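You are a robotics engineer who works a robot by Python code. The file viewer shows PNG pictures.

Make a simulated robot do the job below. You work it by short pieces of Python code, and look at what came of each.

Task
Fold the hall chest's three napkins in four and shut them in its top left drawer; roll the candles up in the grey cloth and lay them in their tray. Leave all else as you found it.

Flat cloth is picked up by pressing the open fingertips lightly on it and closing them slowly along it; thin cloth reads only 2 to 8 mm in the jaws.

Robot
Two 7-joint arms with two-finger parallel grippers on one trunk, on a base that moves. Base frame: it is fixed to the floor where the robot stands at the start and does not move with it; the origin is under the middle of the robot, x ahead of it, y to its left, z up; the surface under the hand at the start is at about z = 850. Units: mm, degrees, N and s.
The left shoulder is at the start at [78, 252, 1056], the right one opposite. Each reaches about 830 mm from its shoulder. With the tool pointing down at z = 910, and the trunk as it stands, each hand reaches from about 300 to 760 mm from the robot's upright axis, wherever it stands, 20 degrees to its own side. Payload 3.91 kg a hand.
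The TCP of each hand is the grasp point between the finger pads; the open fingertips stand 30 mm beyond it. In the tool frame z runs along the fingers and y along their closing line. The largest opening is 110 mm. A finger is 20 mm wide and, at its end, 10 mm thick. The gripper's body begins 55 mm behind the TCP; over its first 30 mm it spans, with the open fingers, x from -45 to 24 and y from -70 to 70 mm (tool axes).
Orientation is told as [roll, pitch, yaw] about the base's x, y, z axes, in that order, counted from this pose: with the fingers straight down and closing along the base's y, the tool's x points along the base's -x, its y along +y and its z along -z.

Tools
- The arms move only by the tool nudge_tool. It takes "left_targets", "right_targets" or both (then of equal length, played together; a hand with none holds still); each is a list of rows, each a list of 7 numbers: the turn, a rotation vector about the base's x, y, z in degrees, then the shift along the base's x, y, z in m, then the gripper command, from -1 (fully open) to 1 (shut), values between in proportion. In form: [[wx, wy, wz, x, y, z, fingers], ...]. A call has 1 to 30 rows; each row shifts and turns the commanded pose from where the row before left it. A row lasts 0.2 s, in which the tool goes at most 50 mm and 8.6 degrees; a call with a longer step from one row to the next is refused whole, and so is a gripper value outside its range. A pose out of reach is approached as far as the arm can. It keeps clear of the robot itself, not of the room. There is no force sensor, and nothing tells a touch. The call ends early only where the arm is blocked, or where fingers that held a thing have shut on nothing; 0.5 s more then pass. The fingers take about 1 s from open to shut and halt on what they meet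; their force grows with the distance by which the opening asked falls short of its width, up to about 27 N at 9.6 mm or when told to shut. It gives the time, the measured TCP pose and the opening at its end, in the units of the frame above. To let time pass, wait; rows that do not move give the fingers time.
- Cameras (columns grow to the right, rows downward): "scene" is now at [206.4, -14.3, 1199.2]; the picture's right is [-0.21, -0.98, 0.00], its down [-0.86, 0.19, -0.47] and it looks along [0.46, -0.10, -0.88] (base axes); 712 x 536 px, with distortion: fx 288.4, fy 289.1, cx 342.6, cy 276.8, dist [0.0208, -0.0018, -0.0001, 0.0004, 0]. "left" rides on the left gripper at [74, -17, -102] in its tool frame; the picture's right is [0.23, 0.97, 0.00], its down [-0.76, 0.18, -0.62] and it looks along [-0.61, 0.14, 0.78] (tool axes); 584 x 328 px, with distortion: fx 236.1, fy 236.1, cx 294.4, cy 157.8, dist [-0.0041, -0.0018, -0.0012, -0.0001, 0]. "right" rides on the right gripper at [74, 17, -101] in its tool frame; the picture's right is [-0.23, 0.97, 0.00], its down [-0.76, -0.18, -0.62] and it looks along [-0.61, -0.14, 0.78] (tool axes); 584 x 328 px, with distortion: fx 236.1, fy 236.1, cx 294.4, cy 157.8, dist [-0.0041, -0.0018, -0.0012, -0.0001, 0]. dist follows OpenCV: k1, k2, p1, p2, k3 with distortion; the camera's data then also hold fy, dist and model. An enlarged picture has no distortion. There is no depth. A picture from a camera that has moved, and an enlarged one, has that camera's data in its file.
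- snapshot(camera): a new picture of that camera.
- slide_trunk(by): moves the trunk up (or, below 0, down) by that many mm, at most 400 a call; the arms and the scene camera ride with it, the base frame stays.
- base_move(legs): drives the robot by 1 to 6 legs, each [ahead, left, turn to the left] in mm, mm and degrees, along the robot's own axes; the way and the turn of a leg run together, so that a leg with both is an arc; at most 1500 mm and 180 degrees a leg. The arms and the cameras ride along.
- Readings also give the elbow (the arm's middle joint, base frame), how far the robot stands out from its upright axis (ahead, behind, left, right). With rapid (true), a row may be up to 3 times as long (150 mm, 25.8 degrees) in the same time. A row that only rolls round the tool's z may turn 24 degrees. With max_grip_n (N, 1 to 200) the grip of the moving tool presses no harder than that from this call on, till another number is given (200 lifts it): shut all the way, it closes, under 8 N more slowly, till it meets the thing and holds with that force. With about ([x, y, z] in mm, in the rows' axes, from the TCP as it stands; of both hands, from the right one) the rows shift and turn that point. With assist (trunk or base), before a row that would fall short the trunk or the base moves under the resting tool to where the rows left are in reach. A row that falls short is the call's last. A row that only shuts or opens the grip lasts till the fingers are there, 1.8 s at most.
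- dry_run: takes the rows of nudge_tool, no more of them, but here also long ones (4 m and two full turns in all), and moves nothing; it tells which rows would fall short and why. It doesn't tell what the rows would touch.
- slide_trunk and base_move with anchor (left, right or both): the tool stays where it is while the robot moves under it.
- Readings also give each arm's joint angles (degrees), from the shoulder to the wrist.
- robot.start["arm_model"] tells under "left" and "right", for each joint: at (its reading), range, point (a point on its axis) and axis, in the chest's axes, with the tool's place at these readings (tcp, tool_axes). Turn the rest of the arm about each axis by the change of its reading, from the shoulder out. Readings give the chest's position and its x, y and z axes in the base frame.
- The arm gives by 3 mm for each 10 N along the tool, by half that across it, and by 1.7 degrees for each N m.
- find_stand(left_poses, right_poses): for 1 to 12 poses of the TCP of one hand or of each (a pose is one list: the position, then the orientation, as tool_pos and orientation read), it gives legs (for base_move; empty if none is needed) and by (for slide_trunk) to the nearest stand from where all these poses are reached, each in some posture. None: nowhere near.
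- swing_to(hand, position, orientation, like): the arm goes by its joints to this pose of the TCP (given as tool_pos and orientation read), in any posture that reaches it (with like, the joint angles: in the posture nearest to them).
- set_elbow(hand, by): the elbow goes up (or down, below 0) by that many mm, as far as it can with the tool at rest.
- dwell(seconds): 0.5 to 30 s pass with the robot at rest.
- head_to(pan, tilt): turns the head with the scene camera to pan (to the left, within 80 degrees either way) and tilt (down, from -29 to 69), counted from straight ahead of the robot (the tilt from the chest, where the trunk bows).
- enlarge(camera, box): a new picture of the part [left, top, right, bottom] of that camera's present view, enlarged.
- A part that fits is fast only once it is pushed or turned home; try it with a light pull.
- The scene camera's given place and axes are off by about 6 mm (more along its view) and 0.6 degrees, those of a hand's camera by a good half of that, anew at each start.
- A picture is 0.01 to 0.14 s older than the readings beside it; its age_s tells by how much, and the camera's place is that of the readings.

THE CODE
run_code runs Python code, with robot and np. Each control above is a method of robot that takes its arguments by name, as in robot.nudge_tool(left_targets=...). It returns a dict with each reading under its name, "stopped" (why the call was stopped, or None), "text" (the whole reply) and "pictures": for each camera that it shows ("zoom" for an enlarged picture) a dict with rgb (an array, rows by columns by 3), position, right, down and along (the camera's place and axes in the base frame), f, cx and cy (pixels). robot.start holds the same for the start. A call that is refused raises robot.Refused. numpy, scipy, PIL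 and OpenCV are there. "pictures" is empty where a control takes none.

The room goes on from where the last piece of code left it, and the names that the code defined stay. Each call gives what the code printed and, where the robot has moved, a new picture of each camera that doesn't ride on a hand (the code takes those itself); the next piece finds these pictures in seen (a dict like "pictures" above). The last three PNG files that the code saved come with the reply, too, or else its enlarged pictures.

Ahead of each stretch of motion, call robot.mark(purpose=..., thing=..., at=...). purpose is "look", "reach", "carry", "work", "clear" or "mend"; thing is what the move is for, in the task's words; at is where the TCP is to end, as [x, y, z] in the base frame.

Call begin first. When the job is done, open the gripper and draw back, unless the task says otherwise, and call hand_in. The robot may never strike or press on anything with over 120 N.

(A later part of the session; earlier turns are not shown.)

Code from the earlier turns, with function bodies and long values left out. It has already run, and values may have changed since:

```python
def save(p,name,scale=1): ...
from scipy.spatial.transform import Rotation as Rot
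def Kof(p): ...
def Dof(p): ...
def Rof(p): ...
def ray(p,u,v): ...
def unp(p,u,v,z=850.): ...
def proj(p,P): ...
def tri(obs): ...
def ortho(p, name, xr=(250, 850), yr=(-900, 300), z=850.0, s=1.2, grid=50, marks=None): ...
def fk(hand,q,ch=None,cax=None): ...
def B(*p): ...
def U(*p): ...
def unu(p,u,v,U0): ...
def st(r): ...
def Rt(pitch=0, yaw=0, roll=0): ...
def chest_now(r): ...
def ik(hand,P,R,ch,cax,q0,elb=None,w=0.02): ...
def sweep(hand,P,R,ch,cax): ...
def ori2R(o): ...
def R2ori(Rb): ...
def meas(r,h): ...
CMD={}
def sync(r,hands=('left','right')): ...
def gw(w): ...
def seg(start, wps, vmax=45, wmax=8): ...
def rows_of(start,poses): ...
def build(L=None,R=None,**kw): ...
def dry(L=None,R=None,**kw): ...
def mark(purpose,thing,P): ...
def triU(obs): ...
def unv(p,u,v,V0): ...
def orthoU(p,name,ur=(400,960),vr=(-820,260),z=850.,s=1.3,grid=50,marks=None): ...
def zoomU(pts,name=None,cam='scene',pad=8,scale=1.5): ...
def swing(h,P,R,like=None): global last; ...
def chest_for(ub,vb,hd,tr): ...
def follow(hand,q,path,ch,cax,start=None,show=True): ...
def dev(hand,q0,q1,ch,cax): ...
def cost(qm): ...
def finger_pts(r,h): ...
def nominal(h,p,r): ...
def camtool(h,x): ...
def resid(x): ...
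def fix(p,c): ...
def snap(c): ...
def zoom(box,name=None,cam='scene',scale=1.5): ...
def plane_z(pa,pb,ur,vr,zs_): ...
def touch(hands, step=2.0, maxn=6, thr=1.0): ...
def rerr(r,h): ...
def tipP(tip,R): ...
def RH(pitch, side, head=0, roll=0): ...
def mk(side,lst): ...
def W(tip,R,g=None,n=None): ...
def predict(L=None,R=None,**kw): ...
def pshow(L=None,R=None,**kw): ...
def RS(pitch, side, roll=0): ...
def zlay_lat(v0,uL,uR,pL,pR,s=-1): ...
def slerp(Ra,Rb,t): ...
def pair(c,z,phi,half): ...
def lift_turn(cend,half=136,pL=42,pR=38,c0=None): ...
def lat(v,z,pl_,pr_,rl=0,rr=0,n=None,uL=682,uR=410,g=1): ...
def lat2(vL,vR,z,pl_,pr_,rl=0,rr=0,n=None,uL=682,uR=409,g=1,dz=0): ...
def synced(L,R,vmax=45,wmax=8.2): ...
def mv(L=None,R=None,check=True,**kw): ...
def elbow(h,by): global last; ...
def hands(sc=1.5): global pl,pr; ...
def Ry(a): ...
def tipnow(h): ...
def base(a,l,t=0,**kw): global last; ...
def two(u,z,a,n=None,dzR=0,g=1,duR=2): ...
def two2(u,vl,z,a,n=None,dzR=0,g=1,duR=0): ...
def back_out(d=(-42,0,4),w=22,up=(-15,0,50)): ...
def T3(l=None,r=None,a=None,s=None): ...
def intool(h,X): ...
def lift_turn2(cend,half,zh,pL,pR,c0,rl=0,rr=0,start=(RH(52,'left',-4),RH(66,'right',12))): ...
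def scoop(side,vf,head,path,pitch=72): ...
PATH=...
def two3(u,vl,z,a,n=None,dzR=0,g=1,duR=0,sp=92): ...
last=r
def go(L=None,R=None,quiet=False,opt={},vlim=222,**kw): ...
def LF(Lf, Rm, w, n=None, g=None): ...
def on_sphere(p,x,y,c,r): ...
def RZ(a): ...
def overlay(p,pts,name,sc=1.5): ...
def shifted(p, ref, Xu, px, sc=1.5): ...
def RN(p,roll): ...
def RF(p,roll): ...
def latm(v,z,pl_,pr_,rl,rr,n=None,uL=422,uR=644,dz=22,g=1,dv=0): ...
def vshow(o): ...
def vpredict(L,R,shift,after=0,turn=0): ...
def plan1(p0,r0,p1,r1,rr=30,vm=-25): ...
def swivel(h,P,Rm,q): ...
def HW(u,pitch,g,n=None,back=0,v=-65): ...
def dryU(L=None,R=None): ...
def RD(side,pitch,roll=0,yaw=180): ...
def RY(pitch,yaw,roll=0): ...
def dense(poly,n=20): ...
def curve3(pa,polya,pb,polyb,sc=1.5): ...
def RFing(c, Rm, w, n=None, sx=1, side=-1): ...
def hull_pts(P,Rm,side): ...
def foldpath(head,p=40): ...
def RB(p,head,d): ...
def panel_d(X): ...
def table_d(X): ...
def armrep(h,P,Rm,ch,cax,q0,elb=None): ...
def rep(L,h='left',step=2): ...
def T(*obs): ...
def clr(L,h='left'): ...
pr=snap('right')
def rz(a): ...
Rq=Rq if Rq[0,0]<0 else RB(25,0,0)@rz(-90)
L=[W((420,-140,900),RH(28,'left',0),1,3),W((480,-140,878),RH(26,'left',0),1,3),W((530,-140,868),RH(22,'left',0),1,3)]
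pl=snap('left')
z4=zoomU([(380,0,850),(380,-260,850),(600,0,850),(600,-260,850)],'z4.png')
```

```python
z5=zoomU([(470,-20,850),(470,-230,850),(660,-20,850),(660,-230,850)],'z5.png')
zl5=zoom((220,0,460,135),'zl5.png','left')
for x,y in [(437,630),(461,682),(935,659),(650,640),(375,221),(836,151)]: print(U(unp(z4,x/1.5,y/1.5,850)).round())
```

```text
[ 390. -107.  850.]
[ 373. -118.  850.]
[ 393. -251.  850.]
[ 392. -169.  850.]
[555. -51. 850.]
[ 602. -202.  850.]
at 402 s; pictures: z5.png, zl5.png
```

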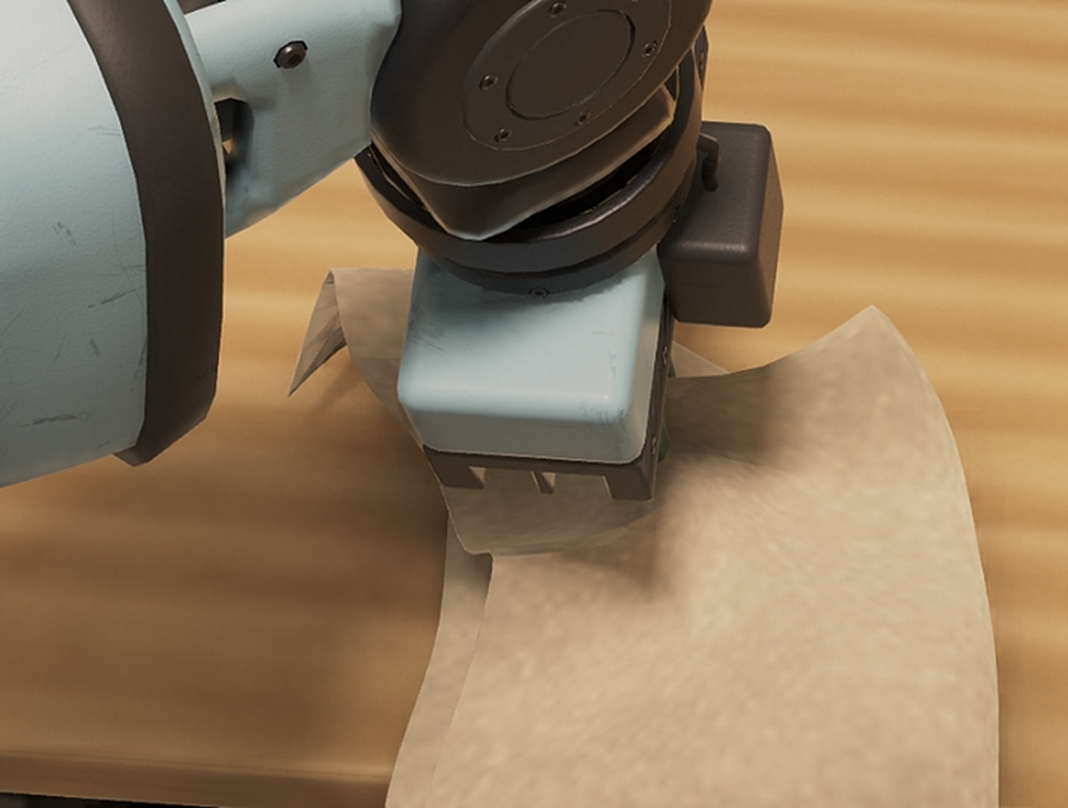

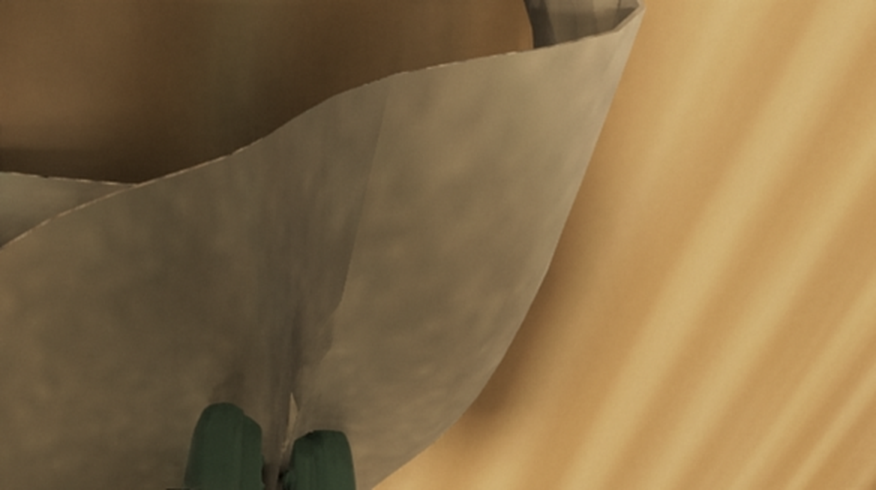

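```python
Rm=RH(22,'left',0)
mark('clear','beige napkin',tipP((470,-60,1000),RH(45,'left',-10)))
L=[W((552,-140,872),Rm,1,2),W((552,-140,874),Rm,gw(30),3),W((545,-140,925),Rm,gw(40),3),W((450,-70,985),RH(48,'left',-12),gw(80))]
rep(L,step=3)
r=mv(L,None); pl=snap('left'); save(pl,'l0.png',1.5)
z4=zoomU([(380,0,850),(380,-290,850),(720,0,850),(720,-290,850)],'z4.png')
```

```text
[[ 219   51 1111   88   18  -80   63   56  -69  -42]
 [ 223   41 1115   89   16  -80   59   57  -69  -45]
 [ 225   53 1130   91   18  -79   64   58  -73  -43]
 [ 181  153 1131   89   37  -78   96   48  -70  -34]] [ 85.  53. -77. 117.  35. -62. -30.] err 0.0
hull 213.0 73.0 tip-table 21.0
left t 405.4 at [ 427.   -65.2 1006.5] err [-1.2  0.1  1.4] rot err [ 0.2 -0.2 -0.2] w 79.4 elbow [ 121.  223. 1137.] q [ 86.  53. -78. 117.  35. -62. -30.]
at 405 s; pictures: scene, l0.png, z4.png
```

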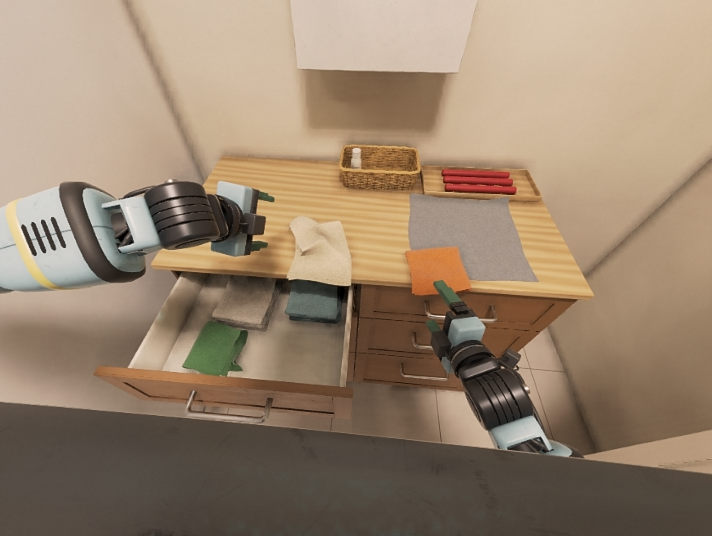

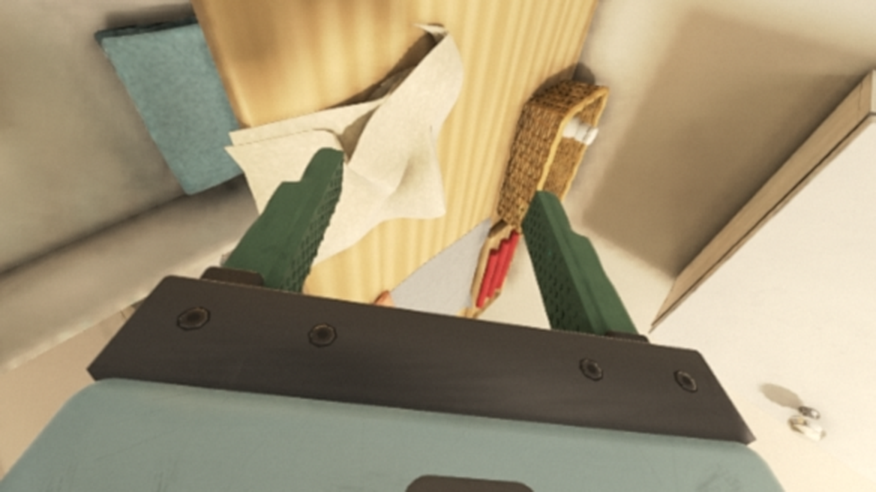

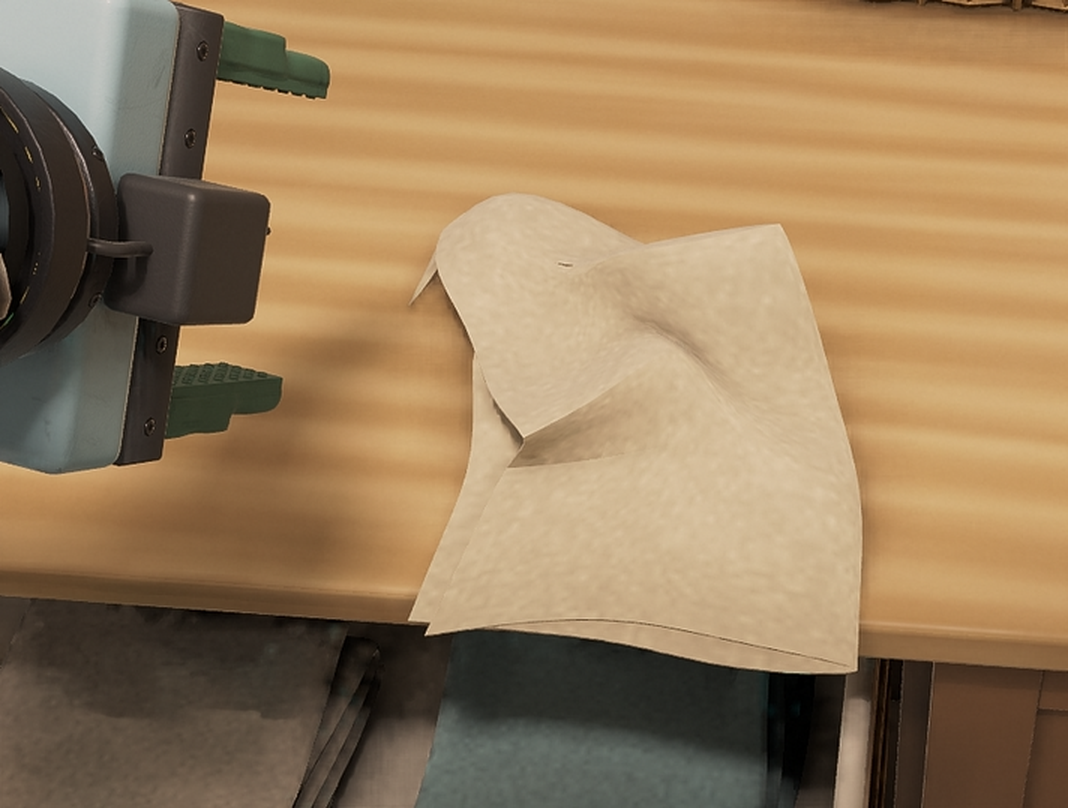

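```python
for x,y in [(408,621),(425,636),(560,630),(700,662),(857,670),(560,620),(700,632),(780,225),(410,306),(520,193)]: print(U(unp(z4,x/1.5,y/1.5,851)).round())
print('edge top',[U(unp(z4,x/1.5,y/1.5,848.4)).round() for x,y in [(100,577),(350,592),(900,625),(1050,635)]])
print(T((z4,408,621),(pl,229,132)),T((z4,425,636),(pl,225,148)))
elbow('left',-150)
```

```text
[ 419. -102.  851.]
[ 413. -109.  851.]
[ 420. -153.  851.]
[ 410. -202.  851.]
[ 412. -254.  851.]
[ 424. -153.  851.]
[ 423. -200.  851.]
[ 629. -207.  851.]
[570. -70. 851.]
[ 639. -101.  851.]
edge top [array([430.,   9., 848.]), array([431., -78., 848.]), array([ 434., -267.,  848.]), array([ 434., -317.,  848.])]
(array([420.2, -99.2, 845.5]), array([2.5, 2.5])) (array([ 413.8, -106.8,  846.8]), array([2.1, 2.1]))
left elbow [ 88. 154. 996.] q [ 51.  35. -32. 117.  27. -79. -58.] None
at 407 s; pictures: scene
```

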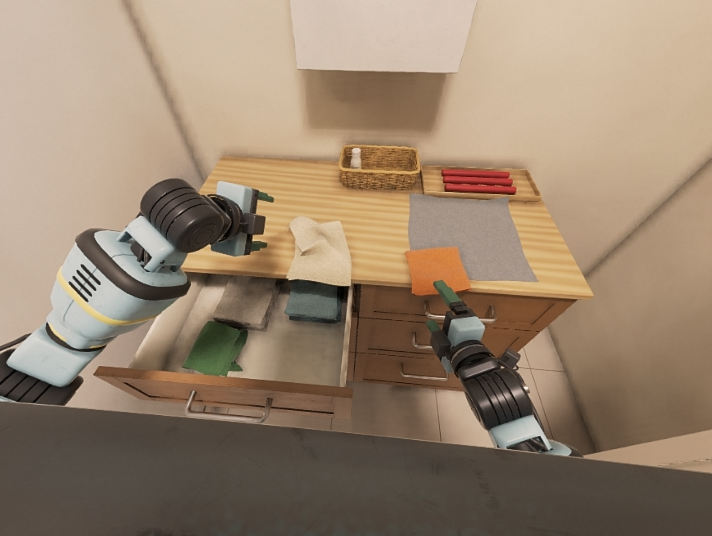

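```python
Rm=RH(50,'left',-12)
def LO(c,Rm,w,n=None):   # by the outer tip corner of the lower finger
    y=Rm[:,1]*np.sign(Rm[2,1]); return W(np.array(c,float)+y*(w/2+8),Rm,gw(w),n)
mark('work','beige napkin',LO((440,-165,850),Rm,80)[0])
L=[LO((458,-160,880),Rm,80),LO((460,-165,856),Rm,80,2)]
rep(L); r=mv(L,None)
touch(['left'],step=2.0,maxn=5,thr=0.7)
pl=snap('left'); save(pl,'l0.png',1.5)
```

```text
[[ 97 127 983  51  30 -36 112  22 -77 -57]
 [111  72 965  52  20 -42 101  12 -70 -55]
 [105  67 959  51  19 -43  98  10 -67 -55]] [ 51.  19. -43.  98.  10. -67. -55.] err 0.0
hull 172.0 58.0 tip-table 44.0
left t 408.6 at [ 466.9 -166.7  913.7] err [-0.8 -0.   1.6] rot err [0.3 0.  0. ] w 79.4 elbow [107.  68. 961.] q [ 51.  20. -44.  98.  10. -67. -54.]
left cmd 910.1 z 911.9 lag 0.2
left cmd 908.1 z 909.9 lag 0.2
left cmd 906.1 z 907.7 lag 0.0
left cmd 904.1 z 906.0 lag 0.3
left cmd 902.1 z 905.5 lag 1.8
at 411 s; pictures: scene, l0.png
```

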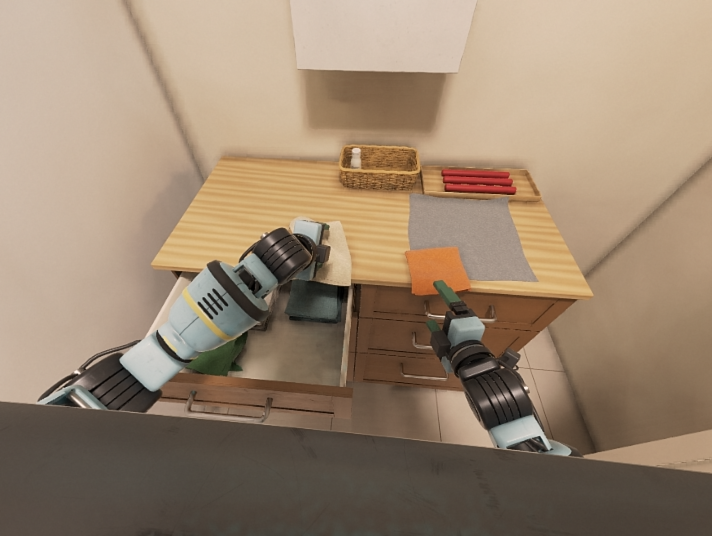

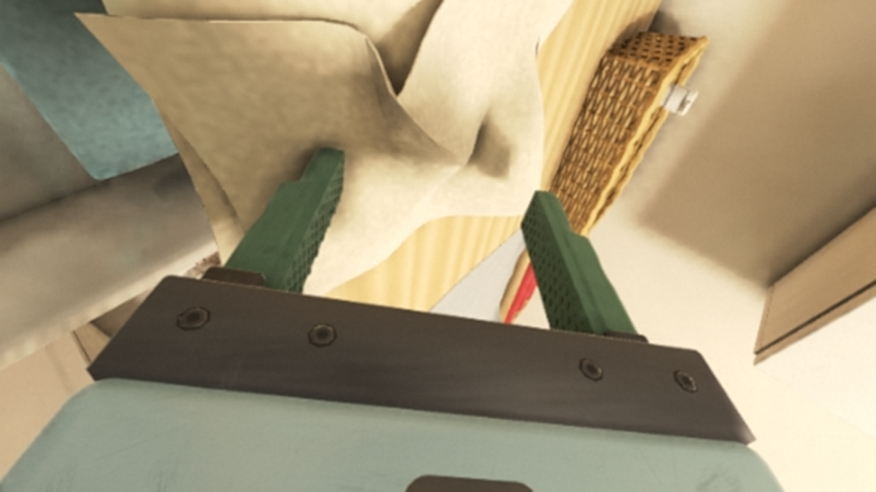

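```python
P=CMD['left']['P']
r=mv([(P+[0,0,1],None,None,1),(P+[-19,16,1],None,None,4),(P+[-22,16,16],None,None,1)],None)
vl,vr=-110,-212
Ls=scoop('left',vl,-18,[(366,862,96,None)]); Rs=scoop('right',vr,18,[(366,862,96,None)])
L=[W((420,-125,925),RH(60,'left',-15),gw(92))]+Ls
R=[W((366,-320,880),RH(72,'right',16),gw(96))]+Rs
rep(L); rep(R,'right')
```

```text
left t 412.9 at [ 445.2 -150.1  919.6] err [-0.5  0.5  1.5] rot err [ 0.2 -0.   0. ] w 79.4 elbow [ 92.  89. 958.] q [ 49.  23. -43. 105.  11. -69. -53.]
[[ 63 116 953  43  28 -41 112   8 -65 -52]
 [ -3 155 947  31  36 -38 120  -1 -51 -48]
 [-76 159 936  15  36 -32 118 -16 -31 -42]] [ 15.  36. -32. 118. -16. -31. -42.] err 0.0
hull 22.0 98.0 tip-table 53.0
[[-113 -573  884    8   10  -22  117  -13  -35  -72]
 [-104 -515  881   10    0  -28  114  -20  -38  -73]
 [-102 -465  887   10   -8  -31  106  -28  -34  -73]] [ 11. -13. -31. 102. -32. -32. -72.] err 0.0
hull 22.0 150.0 tip-table 60.0
at 413 s; pictures: scene
```

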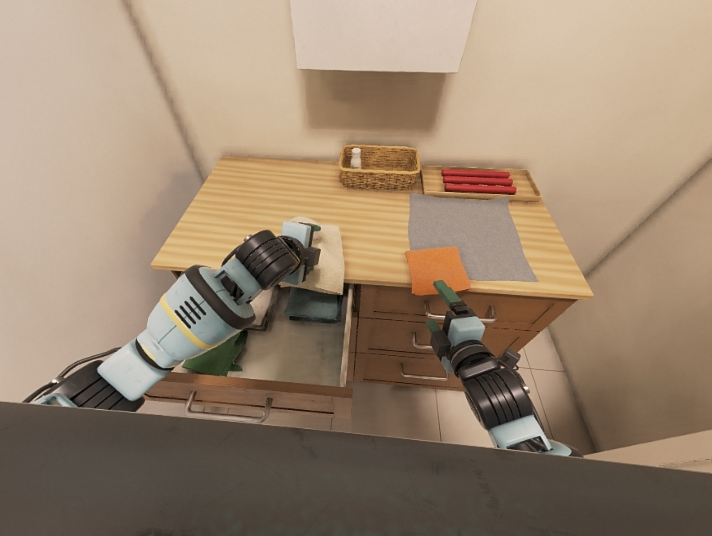

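```python
def chk(L=None,R=None):
    L_,R_=synced(L,R); o=predict(L_,R_); ps_=build(L_,R_); ch,cax=chest_now(last)
    for h in o:
        fo=[];wt=[]
        for q in o[h]['Q']:
            pts,_=fk(h,q,ch,cax); fa=np.array([pts[3]+(pts[5]-pts[3])*t for t in np.linspace(0.1,0.85,12)]); fo.append(panel_d(fa).min()); wt.append((table_d(pts[5:7]).min(),panel_d(pts[5:7]).min()))
        H=np.concatenate([hull_pts(P,Rm,h) for P,Rm,g in ps_[h]]); low=H[H[:,2]<775]; Q=o[h]['Q']; E=o[h]['E']; wt=np.array(wt)
        print(h,'err',round(o[h]['err'],1),'fore-panel',round(min(fo)),'wrist-table/panel',wt.min(0).round(),'hull panel',panel_d(H).min().round(),'table',table_d(H).min().round(),'low v',(low[:,1].min().round(),low[:,1].max().round(),low[:,2].min().round()) if len(low) else None,'| elbow v',E[:,1].min().round(),E[:,1].max().round(),'end',E[-1].round(),'q2',Q[:,1].min().round(),'q4',Q[:,3].max().round(),'q6',Q[:,5].min().round(),Q[:,5].max().round(),'q7',Q[:,6].min().round(),Q[:,6].max().round())
elbow('right',65)
mark('reach','beige napkin',scoop('left',vl,-18,[(417,853,0,1)])[0][0])
chk(L,R); r=mv(L,R); hands()
z4=zoomU([(370,-40,850),(370,-290,850),(660,-40,850),(660,-290,850)],'z4.png')
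```

```text
right elbow [ -18. -729.  956.] q [ 29.  41. -53. 118. -32. -46. -18.] None
left err 0.0 fore-panel 113 wrist-table/panel [187.  90.] hull panel 22.0 table 92.0 low v None | elbow v 107.0 163.0 end [-76. 160. 936.] q2 27.0 q4 120.0 q6 -67.0 -31.0 q7 -53.0 -42.0
right err 0.0 fore-panel 117 wrist-table/panel [218.  90.] hull panel 22.0 table 150.0 low v None | elbow v -704.0 -568.0 end [  34. -568.  906.] q2 11.0 q4 117.0 q6 -56.0 -50.0 q7 -27.0 -21.0
left t 416.5 at [337.8 -86.3 872.7] err [-1.1  0.6  1.4] rot err [ 0.2 -0.4 -0.3] w 94.5 elbow [-76. 162. 937.] q [ 15.  37. -32. 118. -17. -31. -42.]
right t 416.5 at [ 338.5 -234.5  872.1] err [-0.4  0.6  0.8] rot err [ 0.1 -0.1 -0.2] w 96.2 elbow [  33. -567.  905.] q [ 36.  11. -64. 102. -38. -55. -26.]
at 416 s; pictures: scene, l0.png, r0.png, z4.png
```

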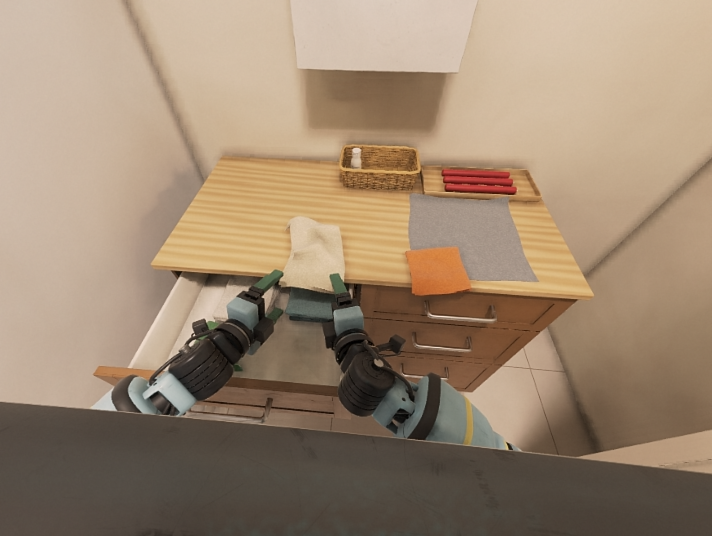

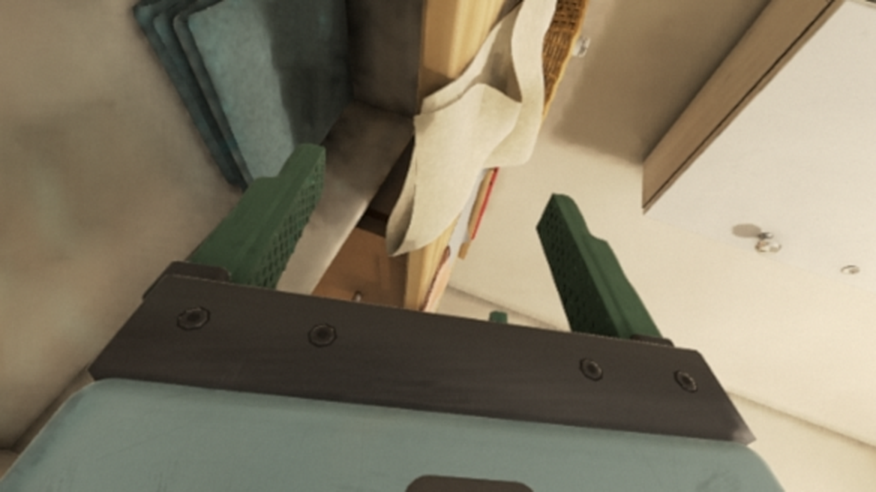

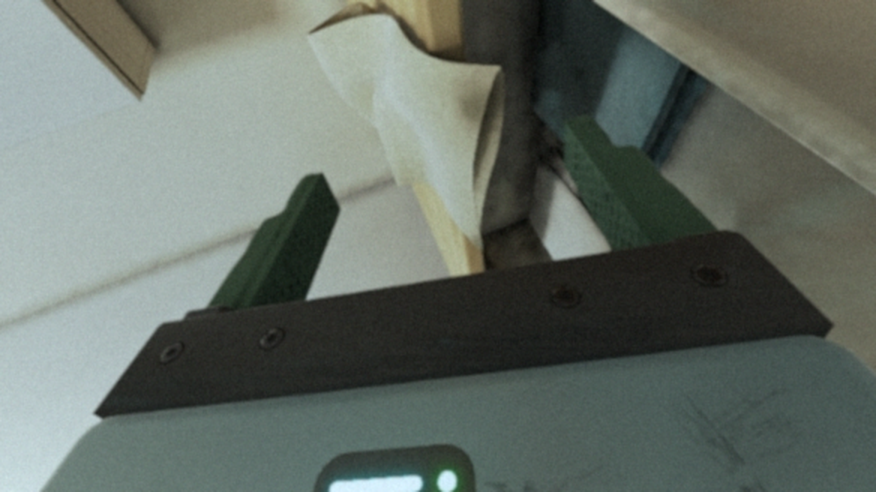

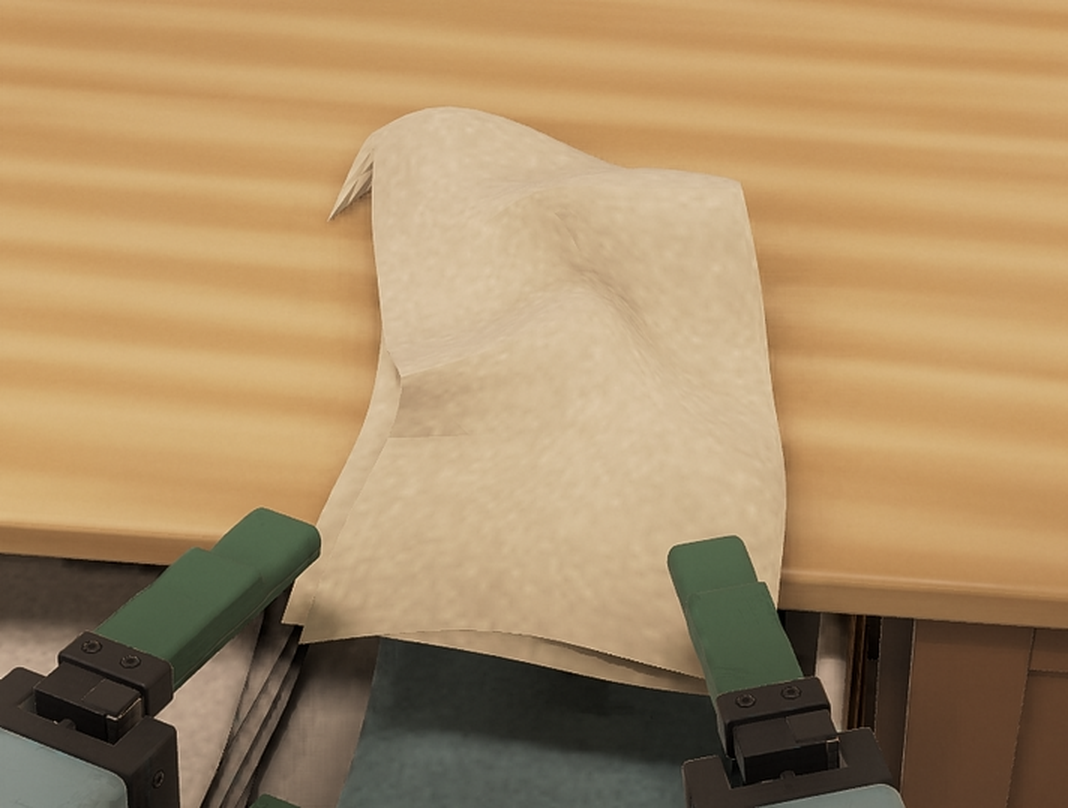

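```python
print('tube corner',T((pl,392,256),(pr,499,66)))
print('open corner',T((pl,414,116),(z4,300,642)),T((pl,414,116),(z4,281,624)))
for x,y in [(281,624),(300,642),(400,632),(520,632),(700,678),(700,692)]: print(U(unp(z4,x/1.5,y/1.5,846)).round())
print('edge top by left cam',[U(unp(pl,x/1.5,y/1.5,848.4)).round() for x,y in [(447,30),(444,70)]], 'bottom edge',[unu(pl,x/1.5,y/1.5,428).round() for x,y in [(424,10),(420,90)]])
print('edge right cam',[unu(pr,x/1.5,y/1.5,428).round() for x,y in [(461,10),(464,55),(428,10),(433,45)]])
```

```text
tube corner (array([ 402.5, -237.9,  821.6]), array([2., 2.]))
open corner (array([400. , -91.4, 837.8]), array([1.2, 1.2])) (array([400. , -87.7, 841. ]), array([5., 5.]))
[402. -86. 846.]
[396. -93. 846.]
[ 402. -123.  846.]
[ 405. -159.  846.]
[ 393. -216.  846.]
[ 388. -216.  846.]
edge top by left cam [array([398., -49., 848.]), array([401., -66., 848.])] bottom edge [array([428., -59., 828.]), array([428., -98., 829.])]
edge right cam [array([ 428., -253.,  826.]), array([ 428., -232.,  826.]), array([ 428., -257.,  841.]), array([ 428., -242.,  841.])]
at 416 s; pictures: none, as the robot has not moved
```

```python
vl,vr=-113,-214
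SP=[(395,841,100,2),(444,841,100,3),(445,845,90,1)]+PATH[2:]
SPR=SP[:-2]+[(413,853,0,2),(413,853,0,1)]
L=scoop('left',vl,-18,SP); R=scoop('right',vr,18,SPR)
chk(L,R); r=mv(L,R); robot.dwell(seconds=0.5); hands()
z4=zoomU([(370,-40,850),(370,-290,850),(660,-40,850),(660,-290,850)],'z4.png')
```

```text
left err 0.0 fore-panel 86 wrist-table/panel [137.  81.] hull panel 34.0 table 71.0 low v None | elbow v 118.0 149.0 end [-29. 134. 927.] q2 28.0 q4 114.0 q6 -31.0 -28.0 q7 -44.0 -42.0
right err 0.0 fore-panel 92 wrist-table/panel [137.  81.] hull panel 34.0 table 71.0 low v None | elbow v -561.0 -526.0 end [  61. -546.  916.] q2 4.0 q4 98.0 q6 -53.0 -45.0 q7 -25.0 -22.0
left t 420.7 at [ 388.9 -105.9  864.7] err [-0.9  0.5  2.4] rot err [ 0.1 -0.3 -0.1] w 2.4 elbow [-29. 136. 928.] q [ 24.  32. -36. 108. -14. -30. -43.]
right t 420.7 at [ 386.6 -222.1  864.1] err [ 0.7 -0.3  1.8] rot err [ 0.3 -0.5  0.2] w 2.4 elbow [  62. -547.  916.] q [ 42.   8. -63.  91. -36. -50. -24.]
at 421 s; pictures: scene, l0.png, r0.png, z4.png
```

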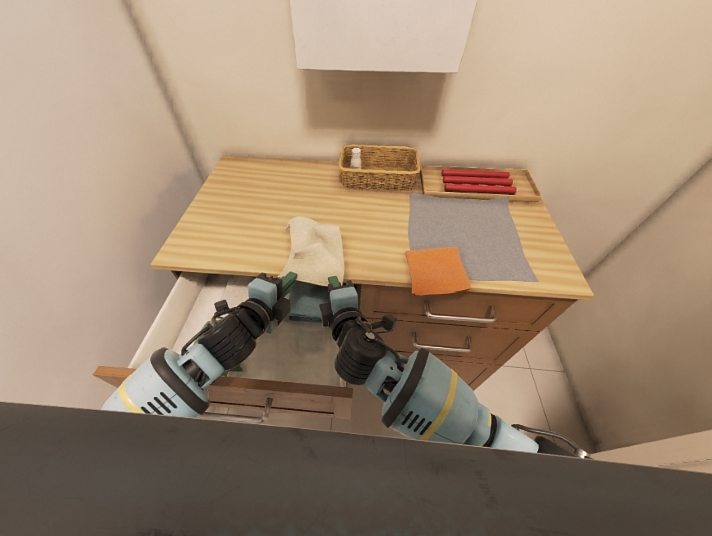

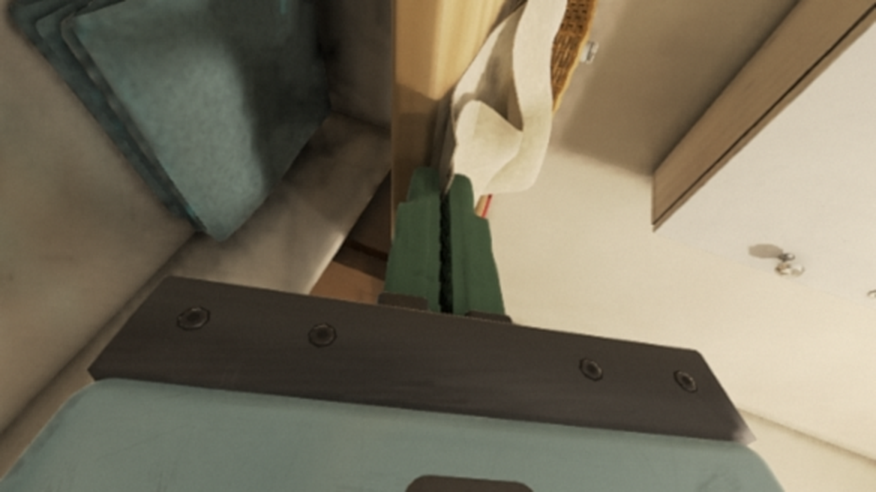

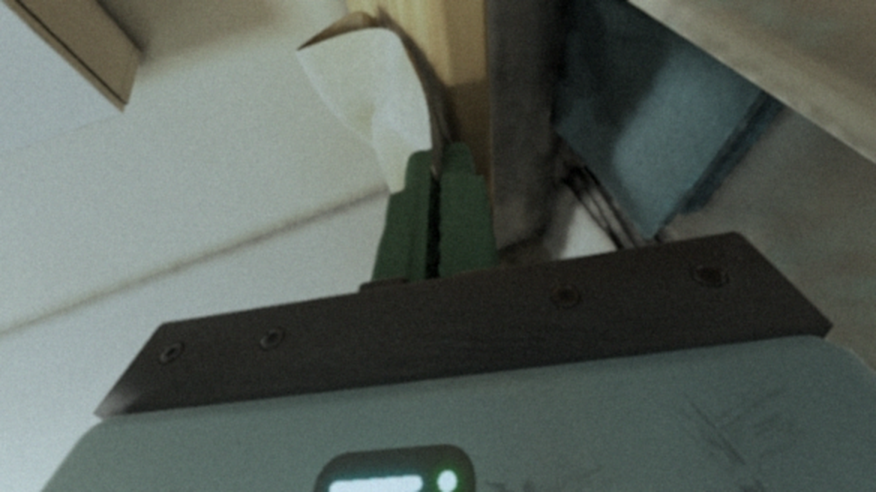

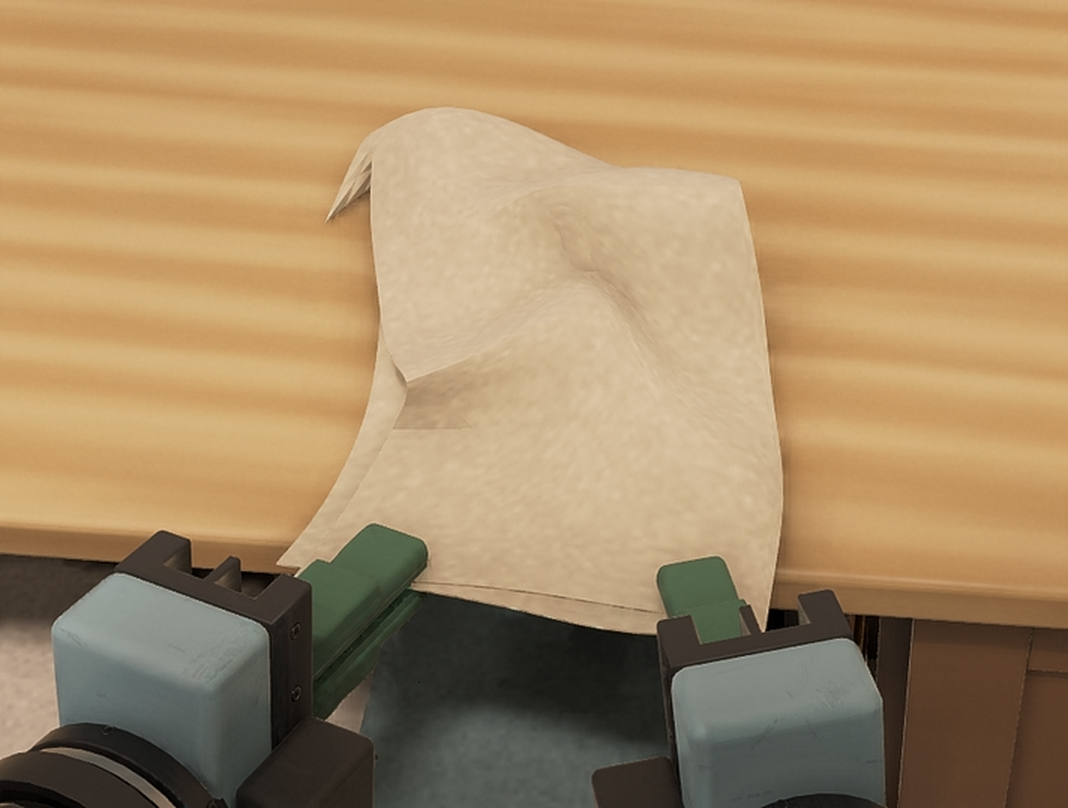

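```python
def setpair():
    global PAIR
    PAIR=dict(RL=CMD['left']['R'].copy(),RR=CMD['right']['R'].copy(),vl=tipnow('left')[1],d=tipnow('right')-tipnow('left'))
def pair(path,g=1):
    # rows: (u,z,a,dv[,n[,g]])
    L=[];R=[]
    for p in path:
        u,z,a,dv=p[:4]; n=p[4] if len(p)>4 else None; gg=p[5] if len(p)>5 else g
        t=np.array([u,PAIR['vl']+dv,z]); L.append(W(t,Ry(a)@PAIR['RL'],gg,n)); R.append(W(t+Ry(a)@PAIR['d'],Ry(a)@PAIR['RR'],gg,n))
    return L,R
setpair(); print(PAIR['vl'],PAIR['d'])
up=[(420,900,8,0,2),(420,980,20,8,3),(385,1035,28,16,3),(335,1030,32,20,3)]
fold=[(350,975,35,20),(320,945,35,20),(260,890,35,20),(225,835,42,20),(290,795,53,20),(350,735,53,20),(380,692,52,20)]
chk(*pair(up)); chk(*pair(up+fold))
```

```text
-115.27443787363035 [ -4.         -97.75080304   0.        ]
left err 0.0 fore-panel 129 wrist-table/panel [176. 134.] hull panel 78.0 table 100.0 low v None | elbow v 151.0 201.0 end [  76.  201. 1033.] q2 35.0 q4 137.0 q6 -89.0 -39.0 q7 -50.0 -42.0
right err 0.0 fore-panel 134 wrist-table/panel [179. 133.] hull panel 75.0 table 104.0 low v None | elbow v -548.0 -475.0 end [ 145. -475.  982.] q2 -5.0 q4 115.0 q6 -107.0 -56.0 q7 -44.0 -30.0
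left err 0.0 fore-panel 90 wrist-table/panel [ 97. 114.] hull panel 17.0 table 9.0 low v (np.float64(-111.0), np.float64(37.0), np.float64(737.0)) | elbow v 127.0 225.0 end [ 53. 127. 953.] q2 31.0 q4 141.0 q6 -89.0 -39.0 q7 -65.0 -39.0
right err 0.0 fore-panel 104 wrist-table/panel [ 99. 116.] hull panel 20.0 table 9.0 low v (np.float64(-325.0), np.float64(-202.0), np.float64(741.0)) | elbow v -548.0 -475.0 end [  99. -479.  943.] q2 -5.0 q4 118.0 q6 -107.0 -56.0 q7 -49.0 -30.0
at 421 s; pictures: none, as the robot has not moved
```

```python
mark('carry','beige napkin',tipP((335,-95,1030),Ry(32)@PAIR['RL']))
r=mv(*pair(up)); robot.dwell(seconds=0.6); hands()
z4=zoomU([(250,-20,680),(250,-290,680),(420,-40,1030),(420,-260,1030)],'z4.png')
```

```text
left t 424.1 at [ 316.1  -86.1 1053.4] err [-0.8  0.4  1.2] rot err [-0.  -0.2 -0.2] w 2.4 elbow [  76.  207. 1039.] q [ 55.  47. -34. 137.  47. -88. -41.]
right t 424.1 at [ 314.  -202.7 1054.5] err [ 0.5 -0.8  0.1] rot err [0.1 0.2 0.1] w 2.4 elbow [ 144. -474.  981.] q [  59.   -6.  -51.  115.   10. -107.  -41.]
at 425 s; pictures: scene, l0.png, r0.png, z4.png
```

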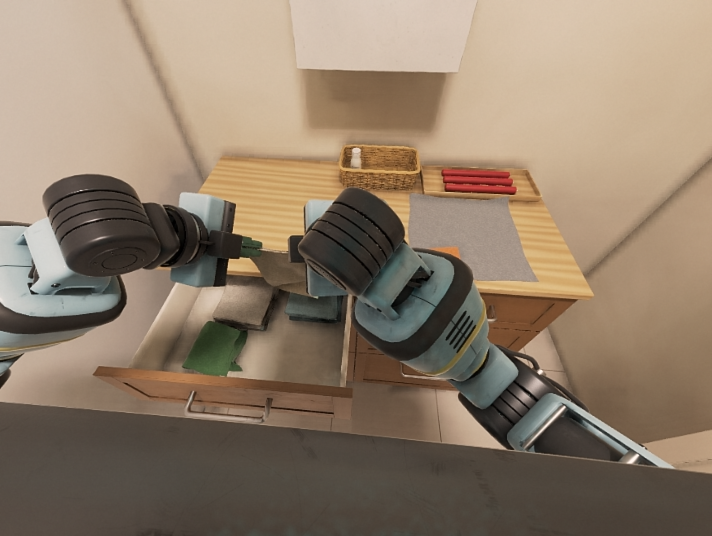

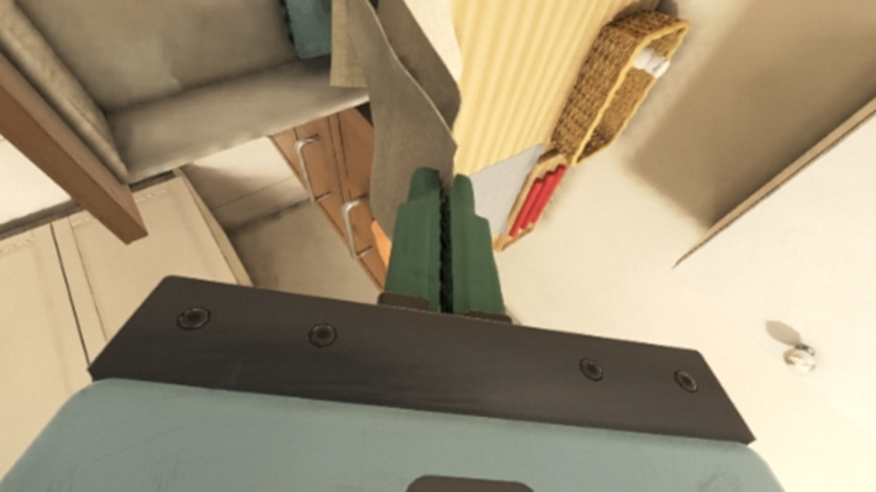

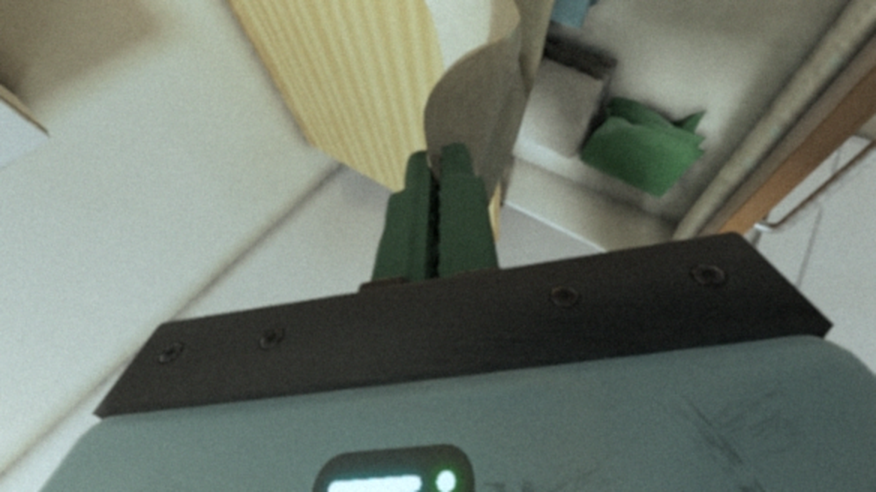

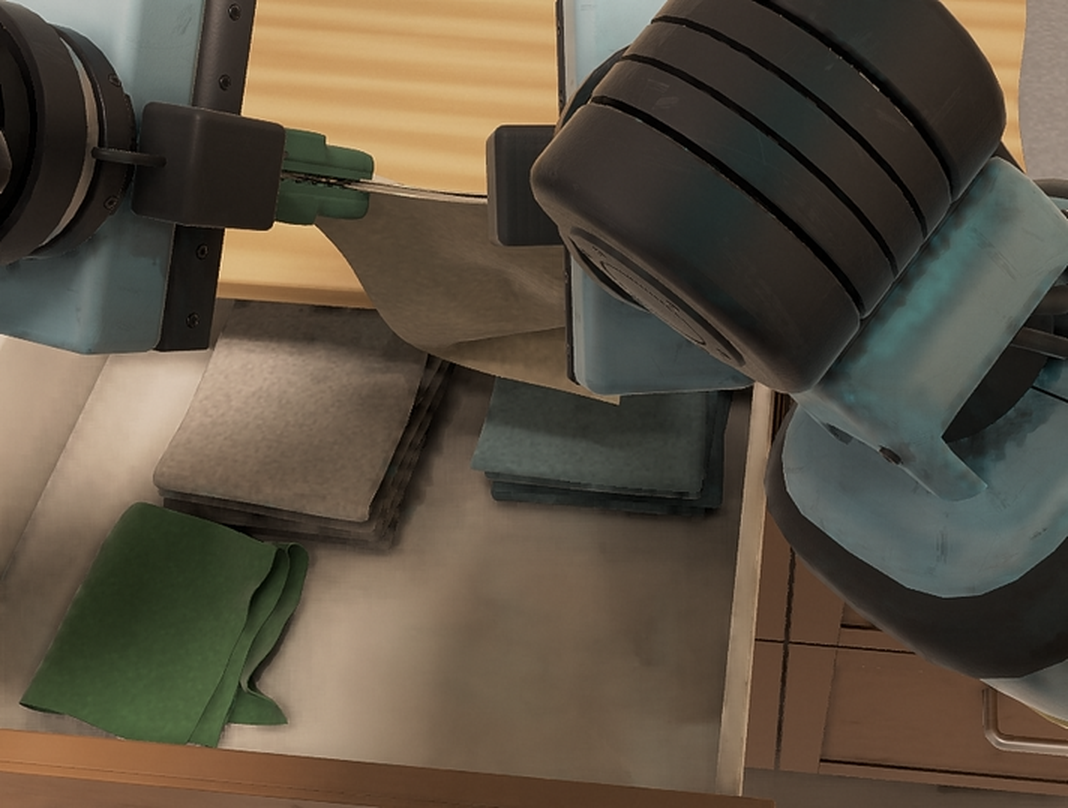

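```python
zl5=zoom((170,0,370,130),'zl5.png','left'); zr5=zoom((250,0,420,140),'zr5.png','right')
print(T((pl,331,84),(z4,619,404)))
chk(*pair([(285,1030,32,20,3)])); chk(*pair([(285,1010,36,20,3)]))
```

```text
(array([ 380.7, -179.8,  829. ]), array([2.3, 2.3]))
left err 23.3 fore-panel 168 wrist-table/panel [367. 328.] hull panel 217.0 table 282.0 low v None | elbow v 83.0 210.0 end [ 63. 100. 945.] q2 20.0 q4 141.0 q6 -112.0 -89.0 q7 -63.0 -39.0
right err 0.0 fore-panel 242 wrist-table/panel [370. 330.] hull panel 219.0 table 286.0 low v None | elbow v -490.0 -470.0 end [ 159. -490.  992.] q2 -6.0 q4 123.0 q6 -112.0 -109.0 q7 -40.0 -28.0
left err 12.9 fore-panel 173 wrist-table/panel [362. 316.] hull panel 204.0 table 279.0 low v None | elbow v 96.0 210.0 end [ 49.  96. 935.] q2 22.0 q4 141.0 q6 -112.0 -89.0 q7 -60.0 -39.0
right err 0.0 fore-panel 240 wrist-table/panel [365. 316.] hull panel 206.0 table 283.0 low v None | elbow v -479.0 -471.0 end [ 135. -479.  971.] q2 -6.0 q4 121.0 q6 -112.0 -109.0 q7 -40.0 -34.0
at 425 s; pictures: zl5.png, zr5.png
```

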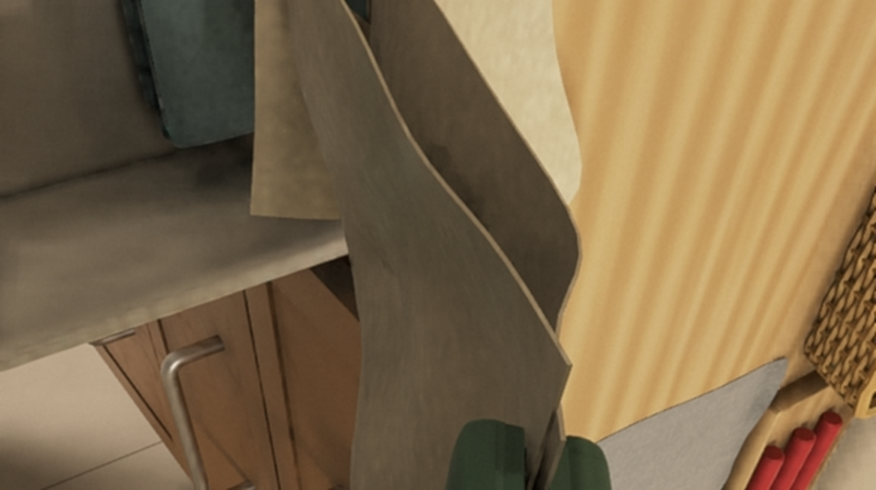

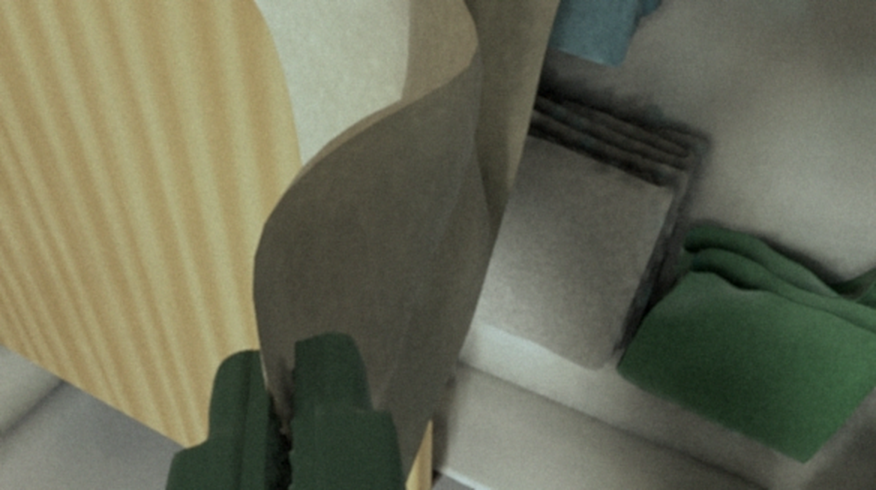

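```python
keep={h:dict(CMD[h]) for h in CMD}
base(-70,0,0)
robot.dwell(seconds=0.8); hands()
z4=zoomU([(200,-20,680),(200,-290,680),(420,-40,1030),(420,-260,1030)],'z4.png')
print(tipnow('right')-tipnow('left'))
```

```text
base None [-191.9 -276.2    0. ] -5.2 tips [ 263.9  -95.  1031.4] [ 261.8 -193.8 1032.1] w 2.4 2.4
[ -2.09369838 -98.89360333   0.67665038]
at 430 s; pictures: scene, l0.png, r0.png, z4.png
```

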